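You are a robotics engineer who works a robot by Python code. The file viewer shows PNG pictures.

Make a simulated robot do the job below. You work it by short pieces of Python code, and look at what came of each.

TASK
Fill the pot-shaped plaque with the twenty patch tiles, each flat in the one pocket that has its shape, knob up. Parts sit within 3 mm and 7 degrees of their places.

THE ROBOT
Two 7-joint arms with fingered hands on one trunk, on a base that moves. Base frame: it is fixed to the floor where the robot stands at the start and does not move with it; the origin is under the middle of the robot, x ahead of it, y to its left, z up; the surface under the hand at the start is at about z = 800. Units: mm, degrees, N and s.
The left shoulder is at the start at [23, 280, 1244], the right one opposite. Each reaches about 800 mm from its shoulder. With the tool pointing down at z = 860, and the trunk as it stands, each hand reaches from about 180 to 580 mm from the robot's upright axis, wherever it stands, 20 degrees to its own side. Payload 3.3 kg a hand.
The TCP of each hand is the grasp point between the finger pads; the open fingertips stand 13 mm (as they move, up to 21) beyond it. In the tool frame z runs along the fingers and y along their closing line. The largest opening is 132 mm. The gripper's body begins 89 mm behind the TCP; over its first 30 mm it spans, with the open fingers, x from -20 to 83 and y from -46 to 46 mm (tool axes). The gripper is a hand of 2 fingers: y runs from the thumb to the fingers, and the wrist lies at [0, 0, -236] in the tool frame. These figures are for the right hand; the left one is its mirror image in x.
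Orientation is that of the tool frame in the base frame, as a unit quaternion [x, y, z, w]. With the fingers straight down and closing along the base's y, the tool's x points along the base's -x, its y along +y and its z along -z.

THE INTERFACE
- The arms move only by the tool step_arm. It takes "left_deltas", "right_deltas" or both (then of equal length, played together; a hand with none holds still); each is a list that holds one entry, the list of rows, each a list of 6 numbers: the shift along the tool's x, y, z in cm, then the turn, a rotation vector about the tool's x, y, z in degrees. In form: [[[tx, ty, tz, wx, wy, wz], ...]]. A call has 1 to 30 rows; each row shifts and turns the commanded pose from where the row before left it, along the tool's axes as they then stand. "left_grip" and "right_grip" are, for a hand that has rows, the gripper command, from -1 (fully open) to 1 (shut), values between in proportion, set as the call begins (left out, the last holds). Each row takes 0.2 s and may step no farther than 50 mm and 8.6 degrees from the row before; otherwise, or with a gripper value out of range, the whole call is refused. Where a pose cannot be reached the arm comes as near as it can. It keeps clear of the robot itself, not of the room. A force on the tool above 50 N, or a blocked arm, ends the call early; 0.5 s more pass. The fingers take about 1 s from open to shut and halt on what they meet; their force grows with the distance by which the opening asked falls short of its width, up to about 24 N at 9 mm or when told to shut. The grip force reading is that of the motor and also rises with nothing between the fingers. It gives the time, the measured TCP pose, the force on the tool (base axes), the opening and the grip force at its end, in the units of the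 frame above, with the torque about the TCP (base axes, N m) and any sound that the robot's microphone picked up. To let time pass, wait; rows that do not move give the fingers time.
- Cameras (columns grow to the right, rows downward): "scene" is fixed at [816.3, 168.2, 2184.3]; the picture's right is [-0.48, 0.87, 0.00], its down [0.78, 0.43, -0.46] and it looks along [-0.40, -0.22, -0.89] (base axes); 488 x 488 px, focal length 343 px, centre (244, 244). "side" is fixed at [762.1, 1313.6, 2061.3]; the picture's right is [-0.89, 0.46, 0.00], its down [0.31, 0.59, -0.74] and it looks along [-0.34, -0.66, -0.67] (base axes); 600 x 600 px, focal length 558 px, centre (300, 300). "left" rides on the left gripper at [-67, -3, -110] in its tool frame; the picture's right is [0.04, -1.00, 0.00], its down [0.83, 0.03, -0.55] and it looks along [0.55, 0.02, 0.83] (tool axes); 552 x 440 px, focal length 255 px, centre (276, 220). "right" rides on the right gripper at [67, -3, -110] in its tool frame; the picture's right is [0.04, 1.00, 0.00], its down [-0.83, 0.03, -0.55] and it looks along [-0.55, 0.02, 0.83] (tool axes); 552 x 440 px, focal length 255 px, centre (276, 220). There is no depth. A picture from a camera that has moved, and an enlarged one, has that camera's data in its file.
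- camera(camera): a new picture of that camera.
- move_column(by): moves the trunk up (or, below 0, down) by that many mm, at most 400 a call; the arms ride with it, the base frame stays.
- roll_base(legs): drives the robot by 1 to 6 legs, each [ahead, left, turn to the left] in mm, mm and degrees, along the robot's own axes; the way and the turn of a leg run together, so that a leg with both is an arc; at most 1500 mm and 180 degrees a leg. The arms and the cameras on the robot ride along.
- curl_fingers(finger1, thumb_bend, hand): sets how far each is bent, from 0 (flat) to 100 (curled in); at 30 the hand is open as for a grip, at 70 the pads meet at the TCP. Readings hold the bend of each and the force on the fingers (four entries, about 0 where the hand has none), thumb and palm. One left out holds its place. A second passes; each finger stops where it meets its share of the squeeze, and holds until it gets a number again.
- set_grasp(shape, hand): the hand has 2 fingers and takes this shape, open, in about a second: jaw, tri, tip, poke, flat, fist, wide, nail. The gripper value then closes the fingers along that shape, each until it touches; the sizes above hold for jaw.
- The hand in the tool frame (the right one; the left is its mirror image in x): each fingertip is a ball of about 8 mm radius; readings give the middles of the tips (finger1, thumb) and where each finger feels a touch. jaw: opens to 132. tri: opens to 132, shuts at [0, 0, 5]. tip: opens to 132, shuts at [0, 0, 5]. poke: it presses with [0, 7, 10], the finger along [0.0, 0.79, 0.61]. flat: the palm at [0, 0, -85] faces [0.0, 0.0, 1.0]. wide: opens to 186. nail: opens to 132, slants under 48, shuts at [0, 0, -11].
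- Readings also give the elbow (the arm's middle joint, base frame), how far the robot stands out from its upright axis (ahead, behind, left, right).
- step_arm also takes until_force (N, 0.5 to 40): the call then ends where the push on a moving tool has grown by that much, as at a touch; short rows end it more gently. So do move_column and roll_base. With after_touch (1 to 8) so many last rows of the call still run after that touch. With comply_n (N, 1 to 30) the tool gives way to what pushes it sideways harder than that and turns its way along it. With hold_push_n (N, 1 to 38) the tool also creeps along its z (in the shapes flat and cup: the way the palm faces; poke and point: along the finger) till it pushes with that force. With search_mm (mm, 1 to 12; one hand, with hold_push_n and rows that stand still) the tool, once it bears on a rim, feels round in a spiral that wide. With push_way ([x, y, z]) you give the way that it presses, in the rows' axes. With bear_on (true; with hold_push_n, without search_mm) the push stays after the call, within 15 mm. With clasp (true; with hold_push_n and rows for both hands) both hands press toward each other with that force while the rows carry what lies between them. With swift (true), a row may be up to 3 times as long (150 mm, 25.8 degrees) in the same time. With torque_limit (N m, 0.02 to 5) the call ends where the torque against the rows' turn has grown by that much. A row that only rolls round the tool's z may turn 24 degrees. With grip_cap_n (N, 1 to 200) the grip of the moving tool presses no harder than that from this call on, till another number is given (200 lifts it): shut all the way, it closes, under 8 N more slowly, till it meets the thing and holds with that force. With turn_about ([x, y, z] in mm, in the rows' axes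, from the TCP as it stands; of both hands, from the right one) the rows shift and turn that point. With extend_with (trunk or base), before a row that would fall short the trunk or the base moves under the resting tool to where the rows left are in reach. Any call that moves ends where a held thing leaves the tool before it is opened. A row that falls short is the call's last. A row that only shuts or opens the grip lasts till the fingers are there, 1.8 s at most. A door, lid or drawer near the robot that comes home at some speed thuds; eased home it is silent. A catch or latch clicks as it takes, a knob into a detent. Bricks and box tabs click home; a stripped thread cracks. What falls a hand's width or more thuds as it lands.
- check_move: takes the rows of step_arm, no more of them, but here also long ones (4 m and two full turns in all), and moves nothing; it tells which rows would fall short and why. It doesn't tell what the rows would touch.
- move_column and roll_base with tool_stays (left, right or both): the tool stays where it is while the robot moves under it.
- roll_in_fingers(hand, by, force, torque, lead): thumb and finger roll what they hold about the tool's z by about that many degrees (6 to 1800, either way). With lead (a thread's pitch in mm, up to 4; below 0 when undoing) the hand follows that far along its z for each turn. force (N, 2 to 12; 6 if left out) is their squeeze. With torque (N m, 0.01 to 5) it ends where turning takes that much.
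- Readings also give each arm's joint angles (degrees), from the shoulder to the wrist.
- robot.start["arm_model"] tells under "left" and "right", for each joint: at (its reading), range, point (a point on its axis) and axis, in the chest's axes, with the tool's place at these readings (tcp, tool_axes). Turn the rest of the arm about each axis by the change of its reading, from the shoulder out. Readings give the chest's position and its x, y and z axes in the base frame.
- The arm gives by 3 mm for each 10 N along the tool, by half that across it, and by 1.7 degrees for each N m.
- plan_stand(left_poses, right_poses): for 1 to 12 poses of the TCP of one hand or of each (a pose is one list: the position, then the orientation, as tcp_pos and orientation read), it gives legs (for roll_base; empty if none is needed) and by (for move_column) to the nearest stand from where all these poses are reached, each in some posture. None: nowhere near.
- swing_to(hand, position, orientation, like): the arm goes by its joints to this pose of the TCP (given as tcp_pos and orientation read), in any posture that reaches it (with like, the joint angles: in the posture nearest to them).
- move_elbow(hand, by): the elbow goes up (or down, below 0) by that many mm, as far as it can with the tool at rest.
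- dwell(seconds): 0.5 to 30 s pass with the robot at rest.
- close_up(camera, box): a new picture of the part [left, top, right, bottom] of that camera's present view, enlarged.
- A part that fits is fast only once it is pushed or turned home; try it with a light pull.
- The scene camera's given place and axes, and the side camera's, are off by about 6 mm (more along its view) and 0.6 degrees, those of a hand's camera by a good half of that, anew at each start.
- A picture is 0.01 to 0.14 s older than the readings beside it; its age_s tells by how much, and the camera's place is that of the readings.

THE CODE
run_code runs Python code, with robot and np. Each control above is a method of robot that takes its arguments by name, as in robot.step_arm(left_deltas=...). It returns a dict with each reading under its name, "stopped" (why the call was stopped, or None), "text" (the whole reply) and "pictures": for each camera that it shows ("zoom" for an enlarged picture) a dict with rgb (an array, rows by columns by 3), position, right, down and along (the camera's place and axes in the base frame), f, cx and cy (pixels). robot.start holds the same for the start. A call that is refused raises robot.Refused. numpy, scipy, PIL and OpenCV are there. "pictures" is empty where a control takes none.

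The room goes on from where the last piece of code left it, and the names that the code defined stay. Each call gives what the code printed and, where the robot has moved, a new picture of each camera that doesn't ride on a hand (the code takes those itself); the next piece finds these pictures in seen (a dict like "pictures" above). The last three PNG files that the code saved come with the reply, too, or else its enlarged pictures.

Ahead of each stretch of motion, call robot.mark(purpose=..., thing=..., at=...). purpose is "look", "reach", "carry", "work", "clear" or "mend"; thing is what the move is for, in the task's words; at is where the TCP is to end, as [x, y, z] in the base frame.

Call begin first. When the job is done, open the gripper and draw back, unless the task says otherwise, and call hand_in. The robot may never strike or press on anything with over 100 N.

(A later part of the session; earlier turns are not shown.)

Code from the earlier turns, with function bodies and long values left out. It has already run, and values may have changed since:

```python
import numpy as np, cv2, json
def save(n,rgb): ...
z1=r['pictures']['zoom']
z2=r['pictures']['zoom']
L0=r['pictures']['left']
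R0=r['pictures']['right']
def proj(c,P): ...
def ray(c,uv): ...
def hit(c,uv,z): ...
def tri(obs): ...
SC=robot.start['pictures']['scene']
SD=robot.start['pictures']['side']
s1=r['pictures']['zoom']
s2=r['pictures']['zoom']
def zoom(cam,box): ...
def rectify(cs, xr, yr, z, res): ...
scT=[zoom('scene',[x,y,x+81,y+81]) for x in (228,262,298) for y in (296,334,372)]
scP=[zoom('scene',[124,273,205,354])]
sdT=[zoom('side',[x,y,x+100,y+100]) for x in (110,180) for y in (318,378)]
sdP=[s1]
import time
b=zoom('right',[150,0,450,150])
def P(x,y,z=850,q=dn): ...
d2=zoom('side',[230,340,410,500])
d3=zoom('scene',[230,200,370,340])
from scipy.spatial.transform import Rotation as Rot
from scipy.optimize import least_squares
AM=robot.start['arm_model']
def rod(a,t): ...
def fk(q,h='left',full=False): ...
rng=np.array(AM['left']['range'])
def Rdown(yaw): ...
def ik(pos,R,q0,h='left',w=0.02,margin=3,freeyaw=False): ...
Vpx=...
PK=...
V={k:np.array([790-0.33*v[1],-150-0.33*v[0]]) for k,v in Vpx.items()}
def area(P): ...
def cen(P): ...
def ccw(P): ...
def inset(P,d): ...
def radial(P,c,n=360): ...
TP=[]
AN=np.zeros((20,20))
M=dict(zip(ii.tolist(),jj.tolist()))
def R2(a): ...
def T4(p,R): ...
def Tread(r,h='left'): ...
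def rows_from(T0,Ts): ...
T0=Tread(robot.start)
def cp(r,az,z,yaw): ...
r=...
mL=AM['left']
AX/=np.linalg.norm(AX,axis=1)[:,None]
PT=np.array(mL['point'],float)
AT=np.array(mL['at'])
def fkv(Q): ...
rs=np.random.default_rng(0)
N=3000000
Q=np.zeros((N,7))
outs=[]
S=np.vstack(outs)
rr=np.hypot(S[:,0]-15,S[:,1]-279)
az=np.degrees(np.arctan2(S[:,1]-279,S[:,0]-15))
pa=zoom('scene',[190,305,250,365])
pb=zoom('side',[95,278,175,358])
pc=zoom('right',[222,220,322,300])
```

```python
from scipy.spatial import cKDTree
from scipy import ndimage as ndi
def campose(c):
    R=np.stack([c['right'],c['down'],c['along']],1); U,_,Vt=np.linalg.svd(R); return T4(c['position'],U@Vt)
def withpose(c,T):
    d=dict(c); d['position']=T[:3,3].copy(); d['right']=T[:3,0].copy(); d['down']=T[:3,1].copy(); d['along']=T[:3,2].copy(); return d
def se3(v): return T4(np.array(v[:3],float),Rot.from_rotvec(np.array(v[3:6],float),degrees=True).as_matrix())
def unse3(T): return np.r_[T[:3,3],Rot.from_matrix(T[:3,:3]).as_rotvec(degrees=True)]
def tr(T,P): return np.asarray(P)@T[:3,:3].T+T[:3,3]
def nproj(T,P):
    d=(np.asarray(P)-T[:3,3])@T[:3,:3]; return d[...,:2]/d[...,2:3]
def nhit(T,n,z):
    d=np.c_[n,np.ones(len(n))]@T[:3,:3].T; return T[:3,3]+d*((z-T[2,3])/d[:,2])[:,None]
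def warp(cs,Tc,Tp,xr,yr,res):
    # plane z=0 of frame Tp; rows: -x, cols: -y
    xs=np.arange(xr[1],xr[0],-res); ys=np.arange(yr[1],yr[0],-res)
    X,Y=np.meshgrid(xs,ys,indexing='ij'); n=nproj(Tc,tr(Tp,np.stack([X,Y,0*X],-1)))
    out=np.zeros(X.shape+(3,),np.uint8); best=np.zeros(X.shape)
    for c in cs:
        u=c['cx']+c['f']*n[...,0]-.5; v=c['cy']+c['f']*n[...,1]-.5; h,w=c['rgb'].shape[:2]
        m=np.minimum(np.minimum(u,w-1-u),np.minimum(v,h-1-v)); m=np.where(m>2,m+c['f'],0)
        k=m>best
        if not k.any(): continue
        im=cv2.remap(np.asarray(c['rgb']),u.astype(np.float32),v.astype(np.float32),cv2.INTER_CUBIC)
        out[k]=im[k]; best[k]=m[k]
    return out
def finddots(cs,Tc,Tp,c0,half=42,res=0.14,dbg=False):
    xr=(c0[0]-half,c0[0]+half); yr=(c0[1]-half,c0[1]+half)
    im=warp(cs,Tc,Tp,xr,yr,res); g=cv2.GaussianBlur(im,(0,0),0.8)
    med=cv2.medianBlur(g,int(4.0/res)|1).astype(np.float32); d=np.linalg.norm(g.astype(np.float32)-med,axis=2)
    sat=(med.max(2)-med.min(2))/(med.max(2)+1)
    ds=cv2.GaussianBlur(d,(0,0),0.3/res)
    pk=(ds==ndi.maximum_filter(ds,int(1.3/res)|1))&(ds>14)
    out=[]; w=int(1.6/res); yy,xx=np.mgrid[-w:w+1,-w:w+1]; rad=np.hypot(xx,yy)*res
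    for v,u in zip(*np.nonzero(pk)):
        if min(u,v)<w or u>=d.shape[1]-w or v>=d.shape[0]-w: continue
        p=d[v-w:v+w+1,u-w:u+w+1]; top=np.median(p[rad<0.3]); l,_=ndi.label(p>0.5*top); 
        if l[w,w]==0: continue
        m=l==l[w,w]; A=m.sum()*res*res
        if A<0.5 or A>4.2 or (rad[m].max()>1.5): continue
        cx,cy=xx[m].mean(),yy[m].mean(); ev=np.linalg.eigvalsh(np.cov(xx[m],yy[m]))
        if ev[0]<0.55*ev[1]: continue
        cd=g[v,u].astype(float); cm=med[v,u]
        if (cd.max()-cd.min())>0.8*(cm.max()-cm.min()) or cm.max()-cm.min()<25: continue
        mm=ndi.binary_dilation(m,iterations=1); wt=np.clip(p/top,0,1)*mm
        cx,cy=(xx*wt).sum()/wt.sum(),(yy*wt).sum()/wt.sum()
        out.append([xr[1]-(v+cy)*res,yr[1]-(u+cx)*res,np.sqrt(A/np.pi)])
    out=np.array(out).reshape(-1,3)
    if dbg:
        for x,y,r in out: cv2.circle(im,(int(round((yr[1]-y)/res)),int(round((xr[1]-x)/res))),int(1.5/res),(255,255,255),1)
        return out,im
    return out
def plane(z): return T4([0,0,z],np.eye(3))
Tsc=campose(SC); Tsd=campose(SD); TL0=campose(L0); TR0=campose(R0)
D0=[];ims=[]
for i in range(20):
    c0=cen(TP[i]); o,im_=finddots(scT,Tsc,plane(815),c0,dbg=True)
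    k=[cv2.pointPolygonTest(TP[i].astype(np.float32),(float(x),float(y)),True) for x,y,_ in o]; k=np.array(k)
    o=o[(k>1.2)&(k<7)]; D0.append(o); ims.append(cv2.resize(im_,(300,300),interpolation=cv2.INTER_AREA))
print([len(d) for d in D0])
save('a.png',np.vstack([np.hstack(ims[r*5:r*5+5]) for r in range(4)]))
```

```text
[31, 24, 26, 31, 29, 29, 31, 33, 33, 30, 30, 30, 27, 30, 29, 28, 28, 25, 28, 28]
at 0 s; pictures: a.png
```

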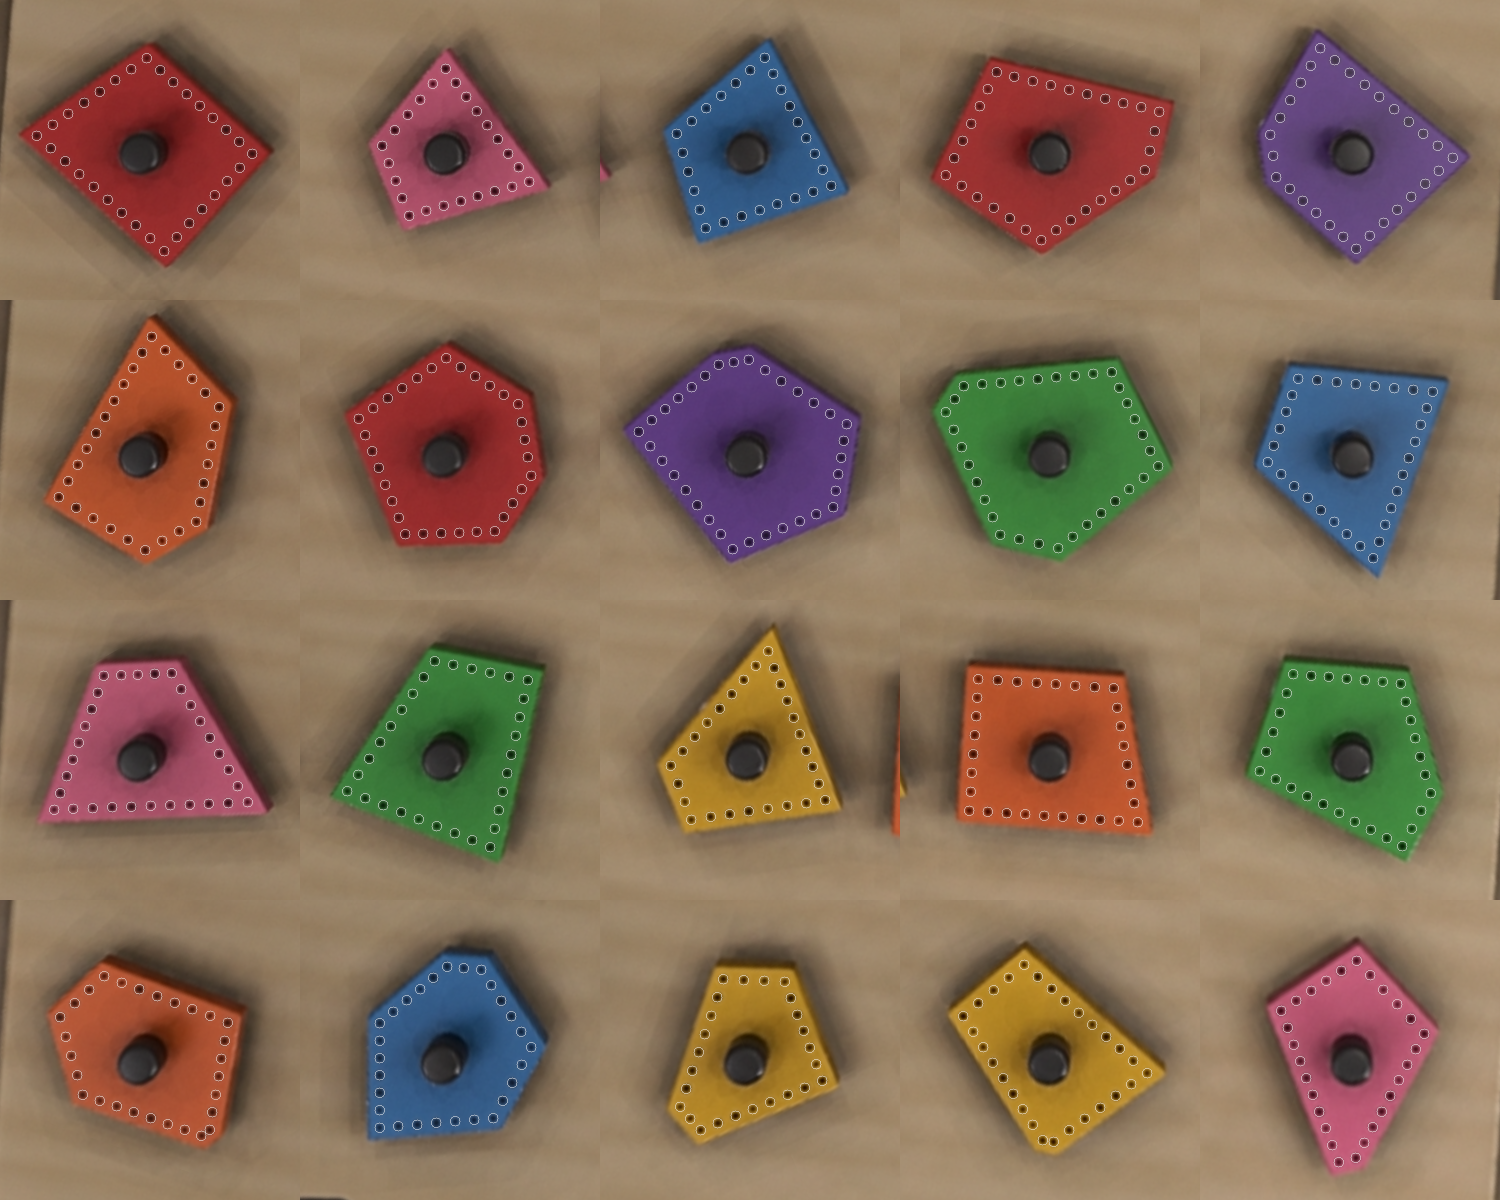

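```python
def cover(cam,c,Tc,pts,zf=6,pad=4,maxn=12):
    # enlargements covering the 3D points
    n=nproj(Tc,pts); h,w=c['rgb'].shape[:2]; uv=np.stack([c['cx']+c['f']*n[:,0],c['cy']+c['f']*n[:,1]],1)
    lo=np.maximum(uv.min(0)-pad,0); hi=np.minimum(uv.max(0)+pad,[w,h]); bw,bh=w/zf,h/zf
    if (hi<=lo).any(): return []
    nx=max(1,int(np.ceil((hi[0]-lo[0]-3)/(bw-3)))); ny=max(1,int(np.ceil((hi[1]-lo[1]-3)/(bh-3))))
    xs=np.linspace(lo[0],hi[0]-bw,nx) if nx>1 else [(lo[0]+hi[0]-bw)/2]; ys=np.linspace(lo[1],hi[1]-bh,ny) if ny>1 else [(lo[1]+hi[1]-bh)/2]
    out=[]
    for x in xs:
        for y in ys:
            x_=np.clip(x,0,w-bw); y_=np.clip(y,0,h-bh); out.append(zoom(cam,[x_,y_,x_+bw,y_+bh]))
    return out
bp=np.array([[x,y,820] for x in (375,740) for y in (70,500)])
t=time.time()
lT=cover('left',L0,TL0,bp); rT=cover('right',R0,TR0,bp); print(len(lT),len(rT),time.time()-t)
def assoc(model,det,maxs=30):
    # translation vote, then affine refinement
    if len(det)<8: return None
    df=(det[None,:,:2]-model[:,None,:2]).reshape(-1,2); df=df[np.abs(df).max(1)<maxs]
    if len(df)<8: return None
    cnt=np.array([len(x) for x in cKDTree(df).query_ball_point(df,1.0)]); s=df[cnt.argmax()]
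    Pm=model[:,:2]+s; kd=cKDTree(det[:,:2])
    for th in (1.4,0.9,0.6):
        d,j=kd.query(Pm); k=d<th
        if k.sum()<10: return None
        A=np.linalg.lstsq(np.c_[model[k,:2],np.ones(k.sum())],det[j[k],:2],rcond=None)[0]; Pm=np.c_[model[:,:2],np.ones(len(model))]@A
    return np.nonzero(k)[0],j[k],s,np.sqrt(np.mean(d[k]**2))
OBS0={}
OBS0['scene']=[(i,np.arange(len(D0[i])),nproj(Tsc,np.c_[D0[i][:,:2],np.full(len(D0[i]),815)])) for i in range(20)]
for nm,cs,Tc,z in (('side',sdT,Tsd,828),('left',lT,TL0,820),('right',rT,TR0,820)):
    OBS0[nm]=[]
    for i in range(20):
        det=finddots(cs,Tc,plane(z),cen(TP[i]),half=55); a_=assoc(D0[i],det)
        if a_ is not None and len(a_[0])>=14:
            OBS0[nm].append((i,a_[0],nproj(Tc,np.c_[det[a_[1],:2],np.full(len(a_[1]),z)]))); print(nm,i,len(a_[0]),a_[2].round(1),round(a_[3],2))
```

```text
18 9 19.017980098724365
side 0 28 [16.7 -4.4] 0.05
side 1 23 [17.2 -4.7] 0.07
side 2 24 [17.6 -5.1] 0.06
side 3 30 [17.8 -5.4] 0.08
side 4 25 [18.3 -5.9] 0.08
side 5 27 [17.1 -5.1] 0.05
side 6 31 [17.5 -5.5] 0.06
side 7 32 [17.9 -5.7] 0.06
side 8 28 [18.3 -6.2] 0.06
side 9 28 [18.5 -6.4] 0.06
side 10 30 [17.7 -6.1] 0.05
side 11 23 [18.  -6.2] 0.05
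side 12 23 [18.4 -6.4] 0.06
side 13 29 [18.7 -6.7] 0.05
side 14 27 [19. -7.] 0.06
side 15 27 [18.3 -6.9] 0.06
side 16 27 [18.7 -7. ] 0.04
side 17 24 [18.9 -7.3] 0.07
side 18 27 [19.3 -7.4] 0.06
side 19 26 [19.6 -7.7] 0.06
left 10 20 [28.6 -0.7] 0.05
left 11 19 [28.9 -1.2] 0.04
left 12 20 [29.1 -2.2] 0.05
left 13 24 [29.2 -2.7] 0.05
left 14 24 [29.3 -3.6] 0.05
left 15 28 [28.5 -0.9] 0.05
left 16 26 [28.6 -1.5] 0.04
left 17 25 [28.7 -2.2] 0.05
left 18 26 [28.9 -2.8] 0.05
left 19 26 [28.9 -3.6] 0.05
right 0 15 [20.6 -0.9] 0.04
right 3 31 [20.9 -0.7] 0.06
right 4 29 [20.9 -0.4] 0.05
right 5 26 [21.3 -1.1] 0.05
right 6 20 [21.6 -1.1] 0.07
right 8 33 [22.  -0.7] 0.06
right 9 30 [22.1 -0.5] 0.06
right 10 28 [22.3 -1.3] 0.06
right 11 28 [22.3 -1.3] 0.04
right 14 29 [23.1 -0.8] 0.04
right 15 15 [23.  -1.3] 0.05
right 16 28 [23.3 -1.4] 0.05
right 17 23 [23.5 -1.5] 0.09
right 18 28 [23.8 -1.2] 0.04
right 19 28 [24.2 -0.8] 0.05
at 0 s; pictures: 079_zoom.png, 080_zoom.png, 081_zoom.png
```

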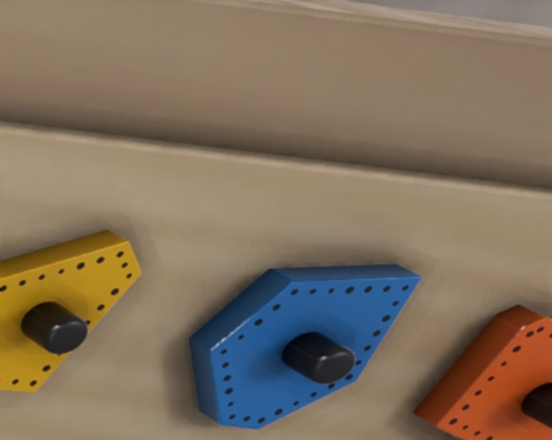

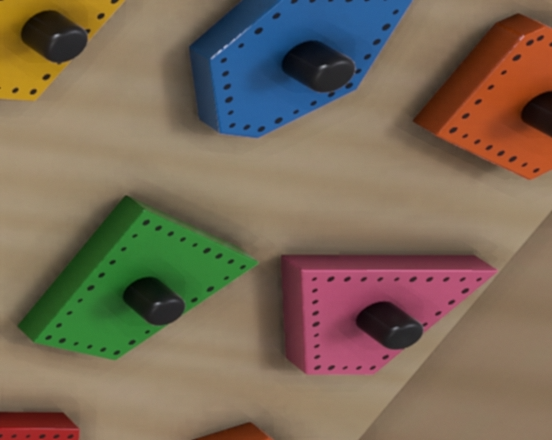

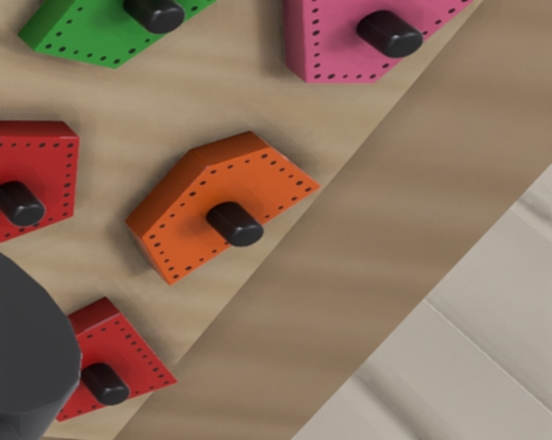

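```python
off=np.cumsum([0]+[len(d) for d in D0]); ND=off[-1]
cams0={'scene':Tsc,'side':Tsd,'left':TL0,'right':TR0}; sig={'scene':(6,6,10,.6,.6,.6),'side':(6,6,10,.6,.6,.6),'left':(3,3,4,.4,.4,.4),'right':(3,3,4,.4,.4,.4)}
names=list(cams0)
OB={k:(np.concatenate([off[i]+ix for i,ix,n in v]),np.vstack([n for i,ix,n in v])) for k,v in OBS0.items()}
def res0(x,ret=False):
    z=x[-1]; H={}; sm=np.zeros((ND,2)); ct=np.zeros(ND); r=[]
    for a_,k in enumerate(names):
        T=cams0[k]@se3(x[6*a_:6*a_+6]); H[k]=nhit(T,OB[k][1],z)[:,:2]; np.add.at(sm,OB[k][0],H[k]); np.add.at(ct,OB[k][0],1)
        r.append(x[6*a_:6*a_+6]/sig[k])
    mean=sm/ct[:,None]
    if ret: return mean,{k:np.sqrt(np.mean((H[k]-mean[OB[k][0]])**2)) for k in names}
    return np.concatenate(r+[((H[k]-mean[OB[k][0]])/0.1).ravel() for k in names])
s=least_squares(res0,np.r_[np.zeros(24),820.]); x0=s.x
print(x0[:24].reshape(4,6).round(2),x0[-1]); DOT,rm=res0(x0,True); print(rm)
print('sd z',np.sqrt(np.linalg.inv(s.jac.T@s.jac)[-1,-1]))
CT={k:cams0[k]@se3(x0[6*a_:6*a_+6]) for a_,k in enumerate(names)}; ZT=x0[-1]
def W(c,k): return withpose(c,CT[k])
print('label',[tri([(W(pa,'scene'),a_),(W(pb,'side'),b_),(W(pc,'right'),c_)]) for a_,b_,c_ in [((229,80),(413,92),(118,134)),((375,139),(487,192),(348,120)),((279,370),(227,299),(367,361)),((129,305),(157,192),(163,372))]])
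print('plaque base', *[tri([(W(z1,'scene'),a_),(W(s1,'side'),b_)]) for a_,b_ in [((425,143),(570,270)),((241,62),(452,104)),((52,296),(30,208)),((334,430),(172,470))]],sep='\n')
print('board', *[tri([(W(z2,'scene'),a_),(W(s2,'side'),b_)]) for a_,b_ in [((170,21),(415,27)),((455,198),(584,381)),((327,473),(114,552)),((23,257),(13,143))]],sep='\n')
print('printer', hit(W(pa,'scene'),[[160,128],[390,220],[305,448],[64,342]],900).round())
rP=cover('right',R0,TR0,np.array([[x,y,820] for x in (510,780) for y in (-420,-130)]))
save('a.png',warp(scP,CT['scene'],plane(ZT),(500,800),(-440,-120),0.3))
save('b.png',warp(rP,CT['right'],plane(ZT),(500,800),(-440,-120),0.3))
save('c.png',warp(sdP,CT['side'],plane(ZT),(500,800),(-440,-120),0.3))
```

```text
[[-0.06 -1.31 -0.76 -0.88 -0.48 -0.05]
 [-4.28 -3.31  6.37 -0.47  0.01 -0.03]
 [ 1.13  0.15  3.87 -0.3  -0.01 -0.21]
 [ 2.52  1.73 -0.72 -0.25 -0.14 -0.14]] 823.2919838677003
{'scene': np.float64(0.02754631326634808), 'side': np.float64(0.026567696509613496), 'left': np.float64(0.017770968701097945), 'right': np.float64(0.025216023501663593)}
sd z 3.1782936938027
label [(array([571.44467142, -94.35477131, 878.41404521]), [0.07092378181057064, 0.19189698876410077, 0.1448211542357483]), (array([562.06578472, -19.52276466, 878.2906479 ]), [0.23978071052558333, 0.16410848604052106, 0.2521830964433233]), (array([674.31658438,  -5.2353285 , 879.3684678 ]), [0.19514246477339306, 0.161959400980432, 0.09204870820106498]), (array([683.41614183, -80.32109761, 880.0137242 ]), [0.3703964228925288, 0.2867005418988466, 0.25336520855195416])]
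plaque base
(array([ 515.9453185 , -211.72344985,  809.956926  ]), [1.0657066150159578, 1.0657066150159709])
(array([ 533.4121018 , -390.82625858,  813.68380161]), [0.5065615435260395, 0.5065615435258995])
(array([ 778.23768768, -408.54834405,  812.91565132]), [0.7312186012747007, 0.7312186012745415])
(array([ 753.41216708, -147.10208307,  812.60048074]), [0.5886946953731246, 0.5886946953730208])
board
(array([386.83534409,  89.77888731, 810.90046748]), [0.26039009256155987, 0.2603900925616388])
(array([417.78161109, 503.24115464, 813.67141973]), [0.29139431103309604, 0.29139431103309005])
(array([771.26662292, 479.22275661, 812.84962285]), [0.30556880991882635, 0.30556880991901775])
(array([741.45496084,  65.98375439, 814.79714438]), [0.36985106976017035, 0.3698510697599866])
printer [[ 610. -106.  900.]
 [ 595.    8.  900.]
 [ 700.   24.  900.]
 [ 713.  -93.  900.]]
at 0 s; pictures: a.png, b.png, c.png
```

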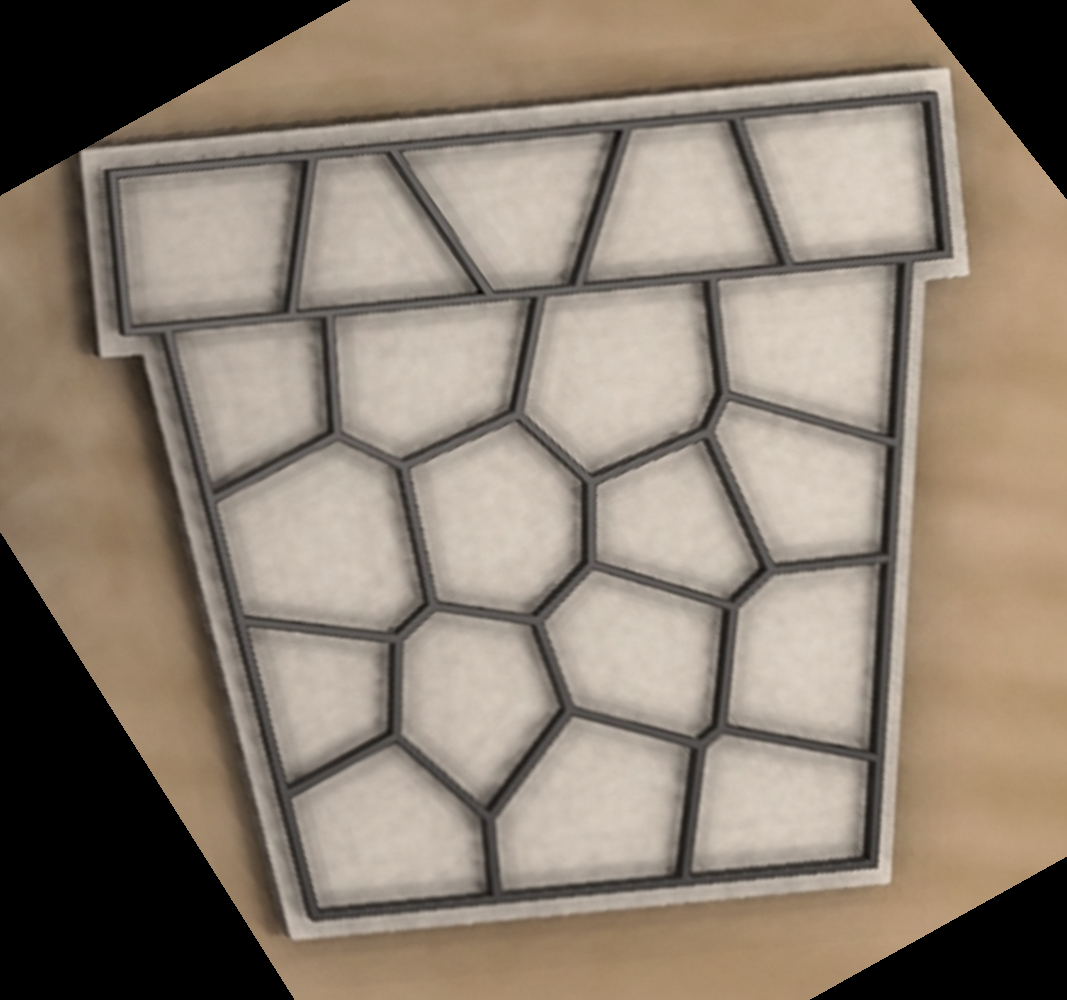

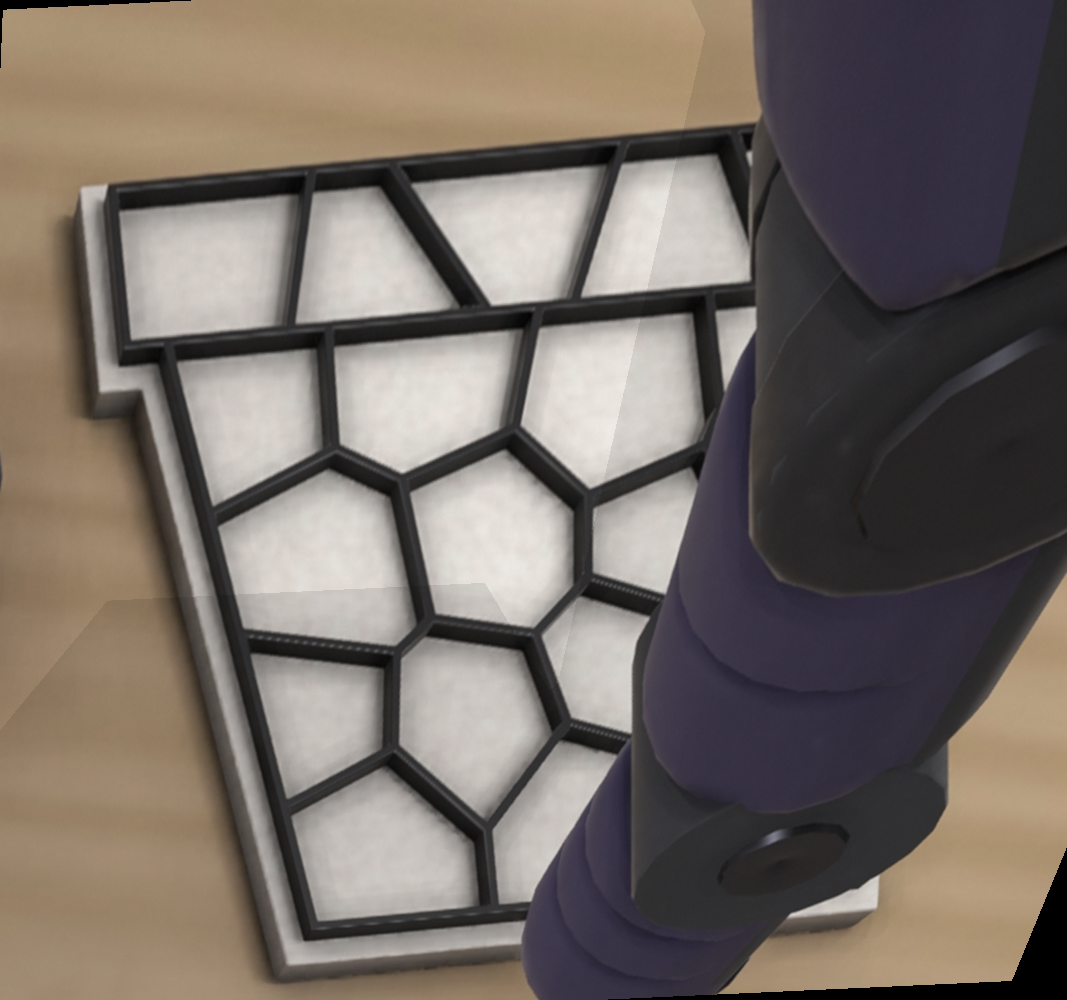

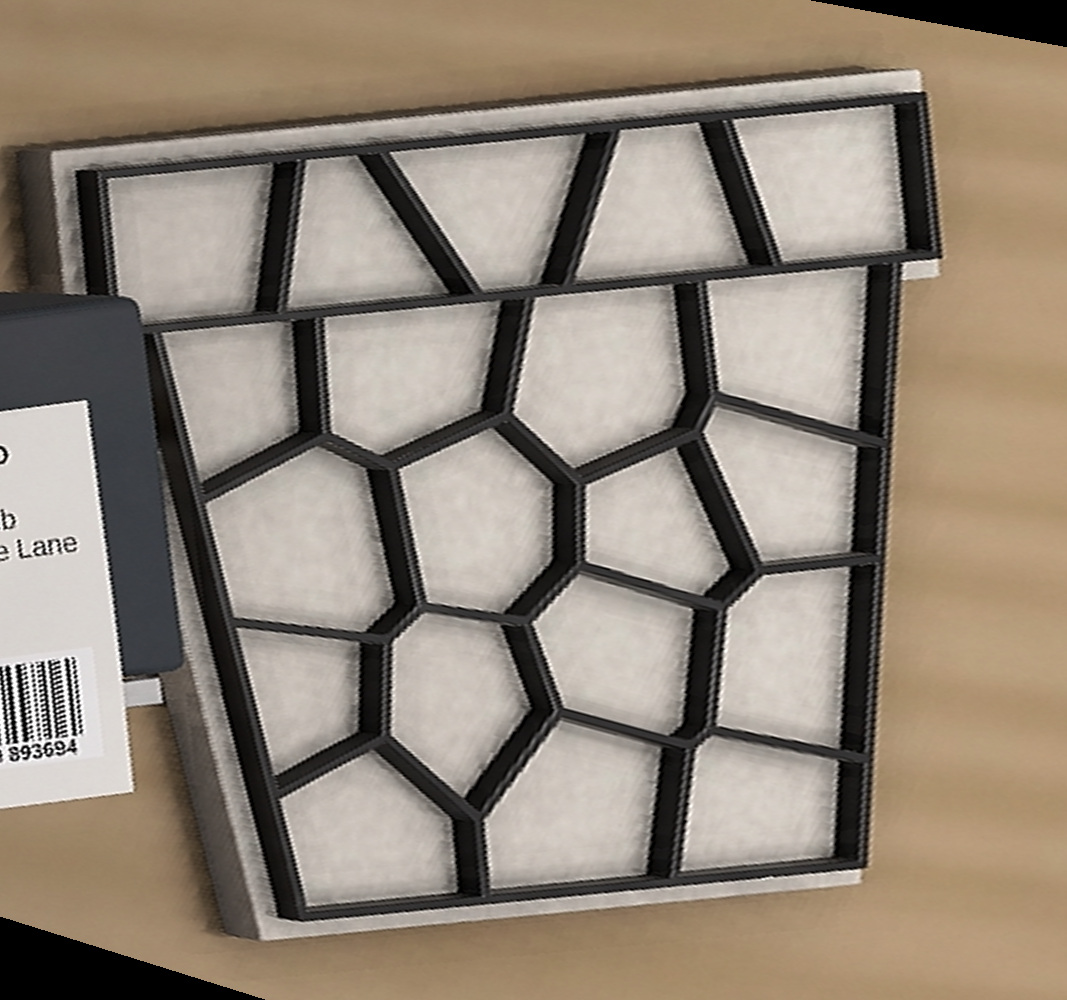

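```python
VN=list(Vpx); vi={k:i for i,k in enumerate(VN)}
# first vertex guess through the corrected scene camera
VV=np.array([nhit(CT['scene'],nproj(Tsc,[[V[k][0],V[k][1],815.]]),819.)[0,:2] for k in VN])
PKi=[]
for p in PK:
    ix=[vi[k] for k in p]
    if area(VV[ix])<0: ix=ix[::-1]
    PKi.append(ix)
EDG=[(j,ix[k],ix[(k+1)%len(ix)]) for j,ix in enumerate(PKi) for k in range(len(ix))]   # inward normal = left of a->b
def sample(cs,n):
    shp=n.shape[:-1]; out=np.full(shp+(3,),np.nan,np.float32); best=np.zeros(shp[0])
    for c in cs:
        u=c['cx']+c['f']*n[...,0]-.5; v=c['cy']+c['f']*n[...,1]-.5; h,w=c['rgb'].shape[:2]
        m=np.minimum(np.minimum(u,w-1-u),np.minimum(v,h-1-v)).min(1); m=np.where(m>1,m+c['f'],0); k=m>best
        if not k.any(): continue
        if 'fl' not in c: c['fl']=np.asarray(c['rgb']).astype(np.float32)
        out[k]=cv2.remap(c['fl'],u[k].astype(np.float32),v[k].astype(np.float32),cv2.INTER_LINEAR); best[k]=m[k]
    return out
def wall_obs(cs,Tc,VV,w,z0,z1,search=2.5,step=2.0,pockets=None,res=0.05):
    P=[];Nn=[];E=[];Tt=[]
    for e,(j,a_,b_) in enumerate(EDG):
        if pockets is not None and j not in pockets: continue
        A,B=VV[a_],VV[b_]; L=np.linalg.norm(B-A); t=(B-A)/L; n=np.array([-t[1],t[0]])
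        for s_ in np.arange(3.5,L-3.4,step):
            p=A+t*s_+n*w; see=(Tc[:2,3]-p)@n>0
            P.append([p[0],p[1],z0 if see else z1]); Nn.append([n[0],n[1],0]); Tt.append([t[0],t[1],0]); E.append(e)
    P=np.array(P);Nn=np.array(Nn);E=np.array(E);Tt=np.array(Tt)
    ss=np.arange(-search-1.0,search+1.001,res); G=P[:,None]+ss[None,:,None]*Nn[:,None]
    I=np.mean([sample(cs,nproj(Tc,G+d*Tt[:,None])) for d in (-.6,-.3,0,.3,.6)],0)
    ok=~np.isnan(I).any((1,2)); I=np.nan_to_num(I); g=I.mean(2)
    dg=ndi.gaussian_filter1d(g,0.15/res,axis=1,order=1); m=int(1.0/res); k=dg[:,m:-m].argmax(1)+m; ar=np.arange(len(k))
    y0,y1,y2=dg[ar,k-1],dg[ar,k],dg[ar,k+1]; fr=np.clip(0.5*(y0-y2)/(y0-2*y1+y2-1e-9),-1,1)
    lo=I[ar,k-int(.9/res)]; hi=I[ar,k+int(.9/res)]
    ok&=(hi.mean(1)>120)&(lo.mean(1)<0.62*hi.mean(1))&((hi.max(1)-hi.min(1))<0.2*hi.max(1))&((lo.max(1)-lo.min(1))<16)&(k>m)&(k<len(ss)-m-1)
    Q=P+(ss[k]+fr*res)[:,None]*Nn
    return E[ok],nproj(Tc,Q[ok])
EA=np.array([e[1] for e in EDG]);EB=np.array([e[2] for e in EDG]);EJ=np.array([e[0] for e in EDG])
def wall_res(Tc,E,n,VV,w,z0,z1):
    A,B=VV[EA[E]],VV[EB[E]]; t=B-A; t/=np.linalg.norm(t,axis=1)[:,None]; nn=np.c_[-t[:,1],t[:,0]]
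    see=((Tc[:2,3]-A)*nn).sum(1)>w
    H=nhit(Tc,n,np.where(see,z0,z1))[:,:2]
    return ((H-A)*nn).sum(1)-w
vw={'scene':scP,'side':sdP,'right':rP}; w_,z0_,z1_=1.2,812.5,819.; TT={k:CT[k] for k in vw}
for it,srch in enumerate((3,1.5,0.8)):
    WO={k:wall_obs(vw[k],TT[k],VV,w_,z0_,z1_,srch) for k in vw}
    def f(x):
        V_=x[:VV.size].reshape(-1,2); w1,w2,w3,z0,z1=x[VV.size:VV.size+5]; sh=x[VV.size+5:].reshape(2,2)
        T_={'scene':CT['scene'],'side':plane(0)@T4([*sh[0],0],np.eye(3))@CT['side'],'right':T4([*sh[1],0],np.eye(3))@CT['right']}
        return np.concatenate([wall_res(T_[k],*WO[k],V_,w,z0,z1)/0.1 for k,w in zip(vw,(w1,w2,w3))]+[sh.ravel()/0.2,(V_-VV).ravel()/3])
    s=least_squares(f,np.r_[VV.ravel(),w_,w_,w_,z0_,z1_,np.zeros(4)],loss='soft_l1'); x=s.x
    VV=x[:VV.size].reshape(-1,2); print(x[VV.size:].round(2),{k:len(WO[k][0]) for k in vw},np.median(np.abs(s.fun))*0.1); w_=x[VV.size]; z0_,z1_=x[VV.size+3:VV.size+5]
DT=[DOT[off[i]:off[i+1]] for i in range(20)]
def fitdots(D,Pq,a0):
    c=cen(Pq); t=np.roll(Pq,-1,0)-Pq; t/=np.linalg.norm(t,axis=1)[:,None]; nn=np.c_[-t[:,1],t[:,0]]; d0=D.mean(0)
    def f(x):
        X=(D-d0)@R2(x[2]).T+c+x[:2]; return ((X[:,None]-Pq[None])*nn[None]).sum(2).min(1)-x[3]
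    s=least_squares(f,[0,0,a0,5],loss='soft_l1',f_scale=.1); x=s.x
    return x[2],(D-d0)@R2(x[2]).T+c+x[:2],x[3],np.sqrt(np.mean(s.fun**2))
for i in range(20):
    a_,X,d,e=fitdots(DT[i],VV[PKi[M[i]]],AN[i,M[i]])
    alt=sorted([(round(fitdots(DT[i],VV[PKi[j]],AN[i,j])[3],2),j) for j in range(20) if j!=M[i]])[0]
    print(i,M[i],round(a_,2),round(d,2),round(e,3),alt)
```

```text
[ 1.4200e+00  1.4500e+00  1.2500e+00  8.1432e+02  8.1978e+02 -5.0000e-02
 -1.4000e-01 -6.0000e-02 -1.2000e-01] {'scene': 1244, 'side': 1385, 'right': 831} 0.04577590351870242
[ 1.4200e+00  1.4500e+00  1.2400e+00  8.1445e+02  8.1990e+02 -5.0000e-02
 -2.6000e-01  5.0000e-02 -1.3000e-01] {'scene': 1244, 'side': 1402, 'right': 858} 0.045580371562113475
[ 1.4200e+00  1.4500e+00  1.2400e+00  8.1445e+02  8.1990e+02 -5.0000e-02
 -2.7000e-01  6.0000e-02 -1.2000e-01] {'scene': 1240, 'side': 1396, 'right': 849} 0.045634568502320505
0 0 -132.82 5.58 0.026 (np.float64(1.82), 4)
1 13 157.3 5.53 0.017 (np.float64(0.68), 3)
2 5 166.4 5.58 0.023 (np.float64(1.13), 13)
3 18 -161.2 5.55 0.03 (np.float64(1.64), 12)
4 16 -54.08 5.6 0.026 (np.float64(0.77), 4)
5 6 -54.96 5.56 0.016 (np.float64(1.67), 19)
6 10 -10.4 5.57 0.019 (np.float64(1.53), 7)
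7 7 -123.62 5.57 0.021 (np.float64(1.7), 10)
8 9 167.74 5.56 0.022 (np.float64(1.58), 3)
9 3 -65.16 5.57 0.018 (np.float64(0.81), 13)
10 2 -177.13 5.56 0.017 (np.float64(1.46), 13)
11 8 107.72 5.57 0.017 (np.float64(1.54), 16)
12 1 -105.98 5.54 0.028 (np.float64(1.48), 2)
13 4 -170.89 5.58 0.018 (np.float64(0.97), 16)
14 17 32.99 5.54 0.016 (np.float64(1.2), 12)
15 15 3.5 5.57 0.016 (np.float64(1.69), 16)
16 14 48.31 5.55 0.021 (np.float64(1.7), 9)
17 11 91.91 5.55 0.014 (np.float64(1.31), 17)
18 19 -133.58 5.56 0.016 (np.float64(1.63), 8)
19 12 -127.07 5.56 0.02 (np.float64(1.56), 17)
at 0 s; pictures: none, as the robot has not moved
```

```python
# tile models in their seated pose (world xy), origin at the tile's centroid
TM={}
for i in range(20):
    Pq=VV[PKi[M[i]]]; a_,X,d,e=fitdots(DT[i],Pq,AN[i,M[i]]); c=cen(inset(Pq,2.5))
    src=(c-X.mean(0))@R2(-a_).T+DT[i].mean(0)
    TM[i]=dict(dots=X-c,c=c,poly=Pq-c,rot=a_,src=src)
def drawpoly(im,c,Tc,P3,col,closed=True,sc=1):
    n=nproj(Tc,P3); uv=(np.stack([c['cx']+c['f']*n[:,0],c['cy']+c['f']*n[:,1]],1)*sc-.5)
    cv2.polylines(im,[np.round(uv*16).astype(np.int32)],closed,col,1,cv2.LINE_AA,4)
def Ttile(i,z=None): return T4([*TM[i]['src'],ZT if z is None else z],Rot.from_euler('z',-TM[i]['rot'],degrees=True).as_matrix())
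def circ(r,z): t=np.linspace(0,2*np.pi,40); return np.c_[r*np.cos(t),r*np.sin(t),0*t+z]
def drawtile(c,Tc,T,i,sc=2,ins=2.5,th=8,kr=6,kh=14,im=None):
    if im is None: im=cv2.resize(np.asarray(c['rgb']),None,fx=sc,fy=sc,interpolation=cv2.INTER_CUBIC)
    Q=inset(TM[i]['poly'],ins)
    for z,col in ((0,(255,255,255)),(-th,(0,255,255))): drawpoly(im,c,Tc,tr(T,np.c_[Q,np.full(len(Q),z)]),col,sc=sc)
    for z in (0,kh): drawpoly(im,c,Tc,tr(T,circ(kr,z)),(255,255,0),sc=sc)
    return im
def zoomat(cam,c,Tc,P,zf=6):
    n=nproj(Tc,np.array([P]))[0]; u,v=c['cx']+c['f']*n[0],c['cy']+c['f']*n[1]; h,w=c['rgb'].shape[:2]
    x=np.clip(u-w/zf/2,0,w-w/zf); y=np.clip(v-h/zf/2,0,h-h/zf); return zoom(cam,[x,y,x+w/zf,y+h/zf])
c=zoomat('left',L0,CT['left'],[*TM[13]['src'],ZT]); save('a.png',drawtile(c,CT['left'],Ttile(13),13))
c=zoomat('right',R0,CT['right'],[*TM[14]['src'],ZT],8); save('b.png',drawtile(c,CT['right'],Ttile(14),14))
c=zoomat('side',SD,CT['side'],[*TM[5]['src'],ZT],14); save('c.png',drawtile(c,CT['side'],Ttile(5),5,sc=1.6))
```

```text
at 0 s; pictures: a.png, b.png, c.png
```

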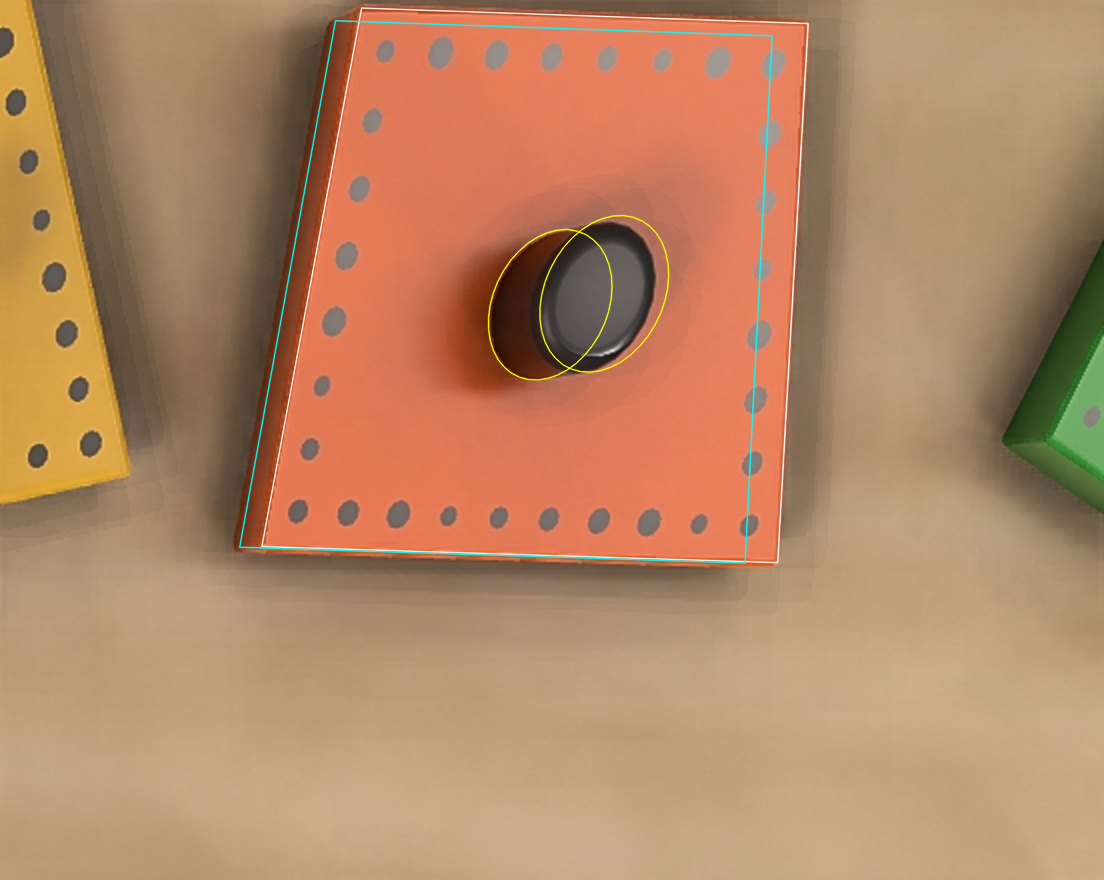

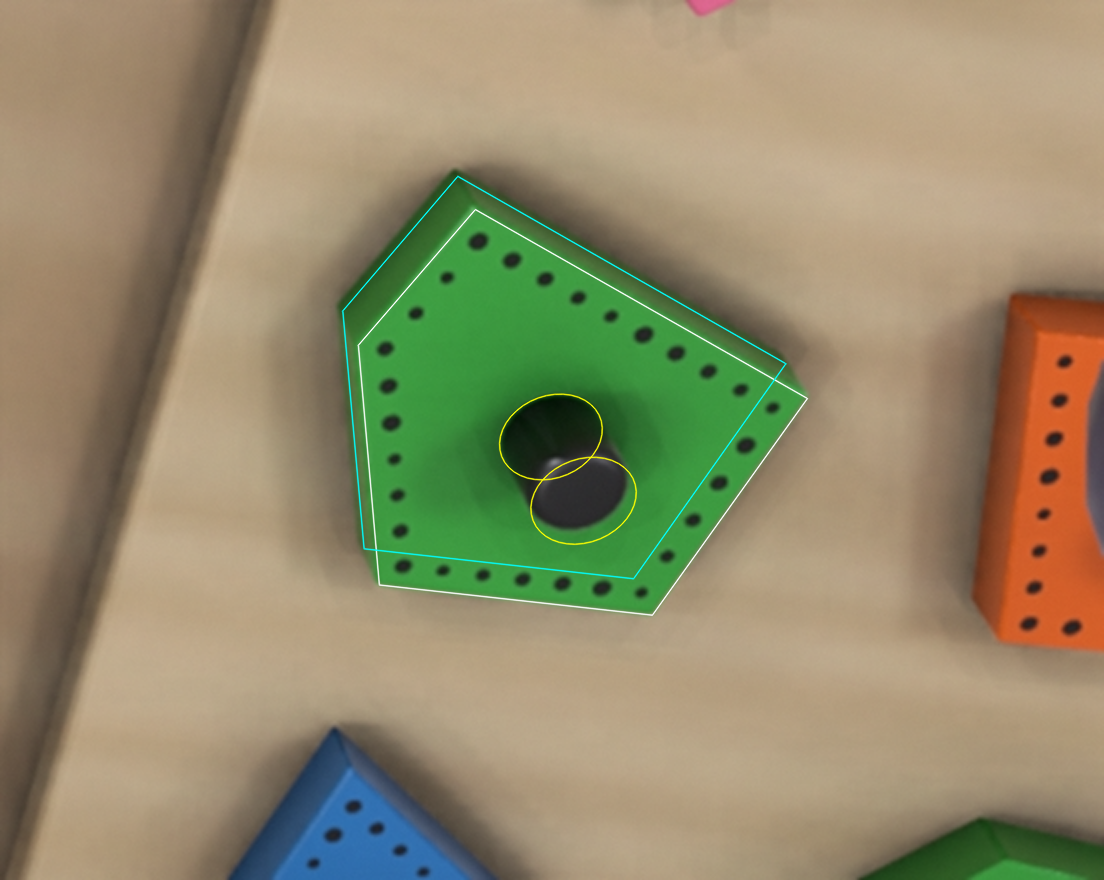

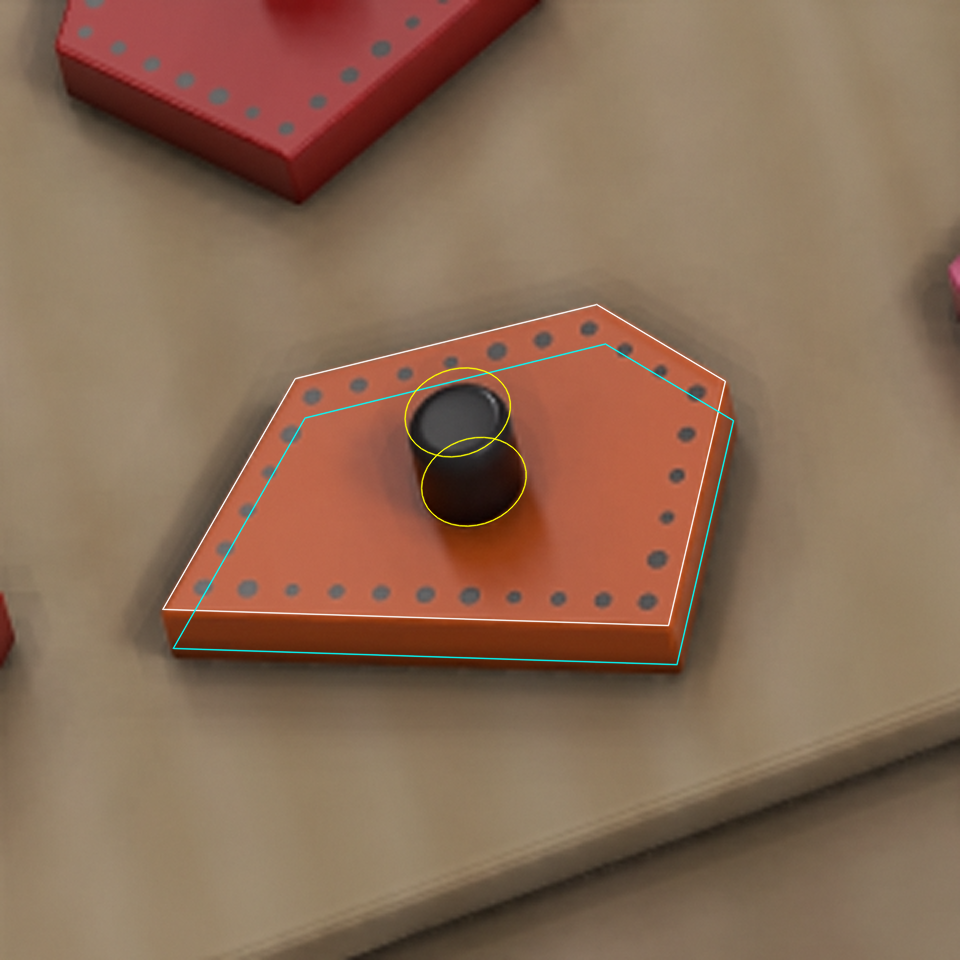

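```python
Wb=W(b,'right'); Wd=W(d if isinstance(d,dict) else zoom('side',[150,440,400,600]),'side')
ZTAB=805
print('table edge', hit(Wb,[[5,147],[276,180],[545,218]],ZTAB).round(), hit(W(L0,'left'),[[124,151]],ZTAB).round(), hit(W(SC,'scene'),[[398,366]],ZTAB).round(),hit(Wd,[[365,232]],ZTAB).round())
for z in (100,150,200): print('lower shelf',z,hit(Wb,[[5,100],[276,133],[545,172]],z).round().tolist(), hit(Wd,[[337,516]],z).round())
for z in (450,500,550): print('mid shelf',z,hit(Wb,[[5,115],[276,151],[480,178]],z).round().tolist(), hit(Wd,[[335,394]],z).round())
print('leg foot',hit(Wd,[[360,535],[340,541]],0).round())
def sq(h,r,z,n=12):
    P=[]
    for k,(sx,sy) in enumerate(((1,1),(-1,1),(-1,-1),(1,-1))):
        for t in np.linspace(0,90,n): P.append([sx*(h-r)+r*np.cos(np.radians(t+90*k)),sy*(h-r)+r*np.sin(np.radians(t+90*k)),z])
    return np.array(P)
for nm,c,k in (('a.png',b,'right'),('b.png',d2,'side'),('c.png',d3,'scene')):
    im=cv2.resize(np.asarray(c['rgb']),None,fx=1.5,fy=1.5)
    for z,col in ((30,(255,0,0)),(200,(0,255,0))): drawpoly(im,c,CT[k],sq(255,120,z),col,sc=1.5)
    save(nm,im)
```

```text
table edge [[ 322. -230.  805.]
 [ 337.   -9.  805.]
 [ 357.  228.  805.]] [[386. 594. 805.]] [[393. 592. 805.]] [[386. 595. 805.]]
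lower shelf 100 [[313.0, -511.0, 100.0], [347.0, 44.0, 100.0], [395.0, 637.0, 100.0]] [[426. 590. 100.]]
lower shelf 150 [[311.0, -491.0, 150.0], [344.0, 40.0, 150.0], [389.0, 607.0, 150.0]] [[434. 608. 150.]]
lower shelf 200 [[310.0, -470.0, 200.0], [341.0, 36.0, 200.0], [384.0, 577.0, 200.0]] [[443. 626. 200.]]
mid shelf 450 [[320.0, -372.0, 450.0], [348.0, 19.0, 450.0], [370.0, 332.0, 450.0]] [[421. 583. 450.]]
mid shelf 500 [[317.0, -352.0, 500.0], [343.0, 15.0, 500.0], [364.0, 308.0, 500.0]] [[431. 606. 500.]]
mid shelf 550 [[314.0, -331.0, 550.0], [339.0, 10.0, 550.0], [358.0, 284.0, 550.0]] [[442. 628. 550.]]
leg foot [[390. 593.   0.]
 [421. 587.   0.]]
at 0 s; pictures: a.png, b.png, c.png
```

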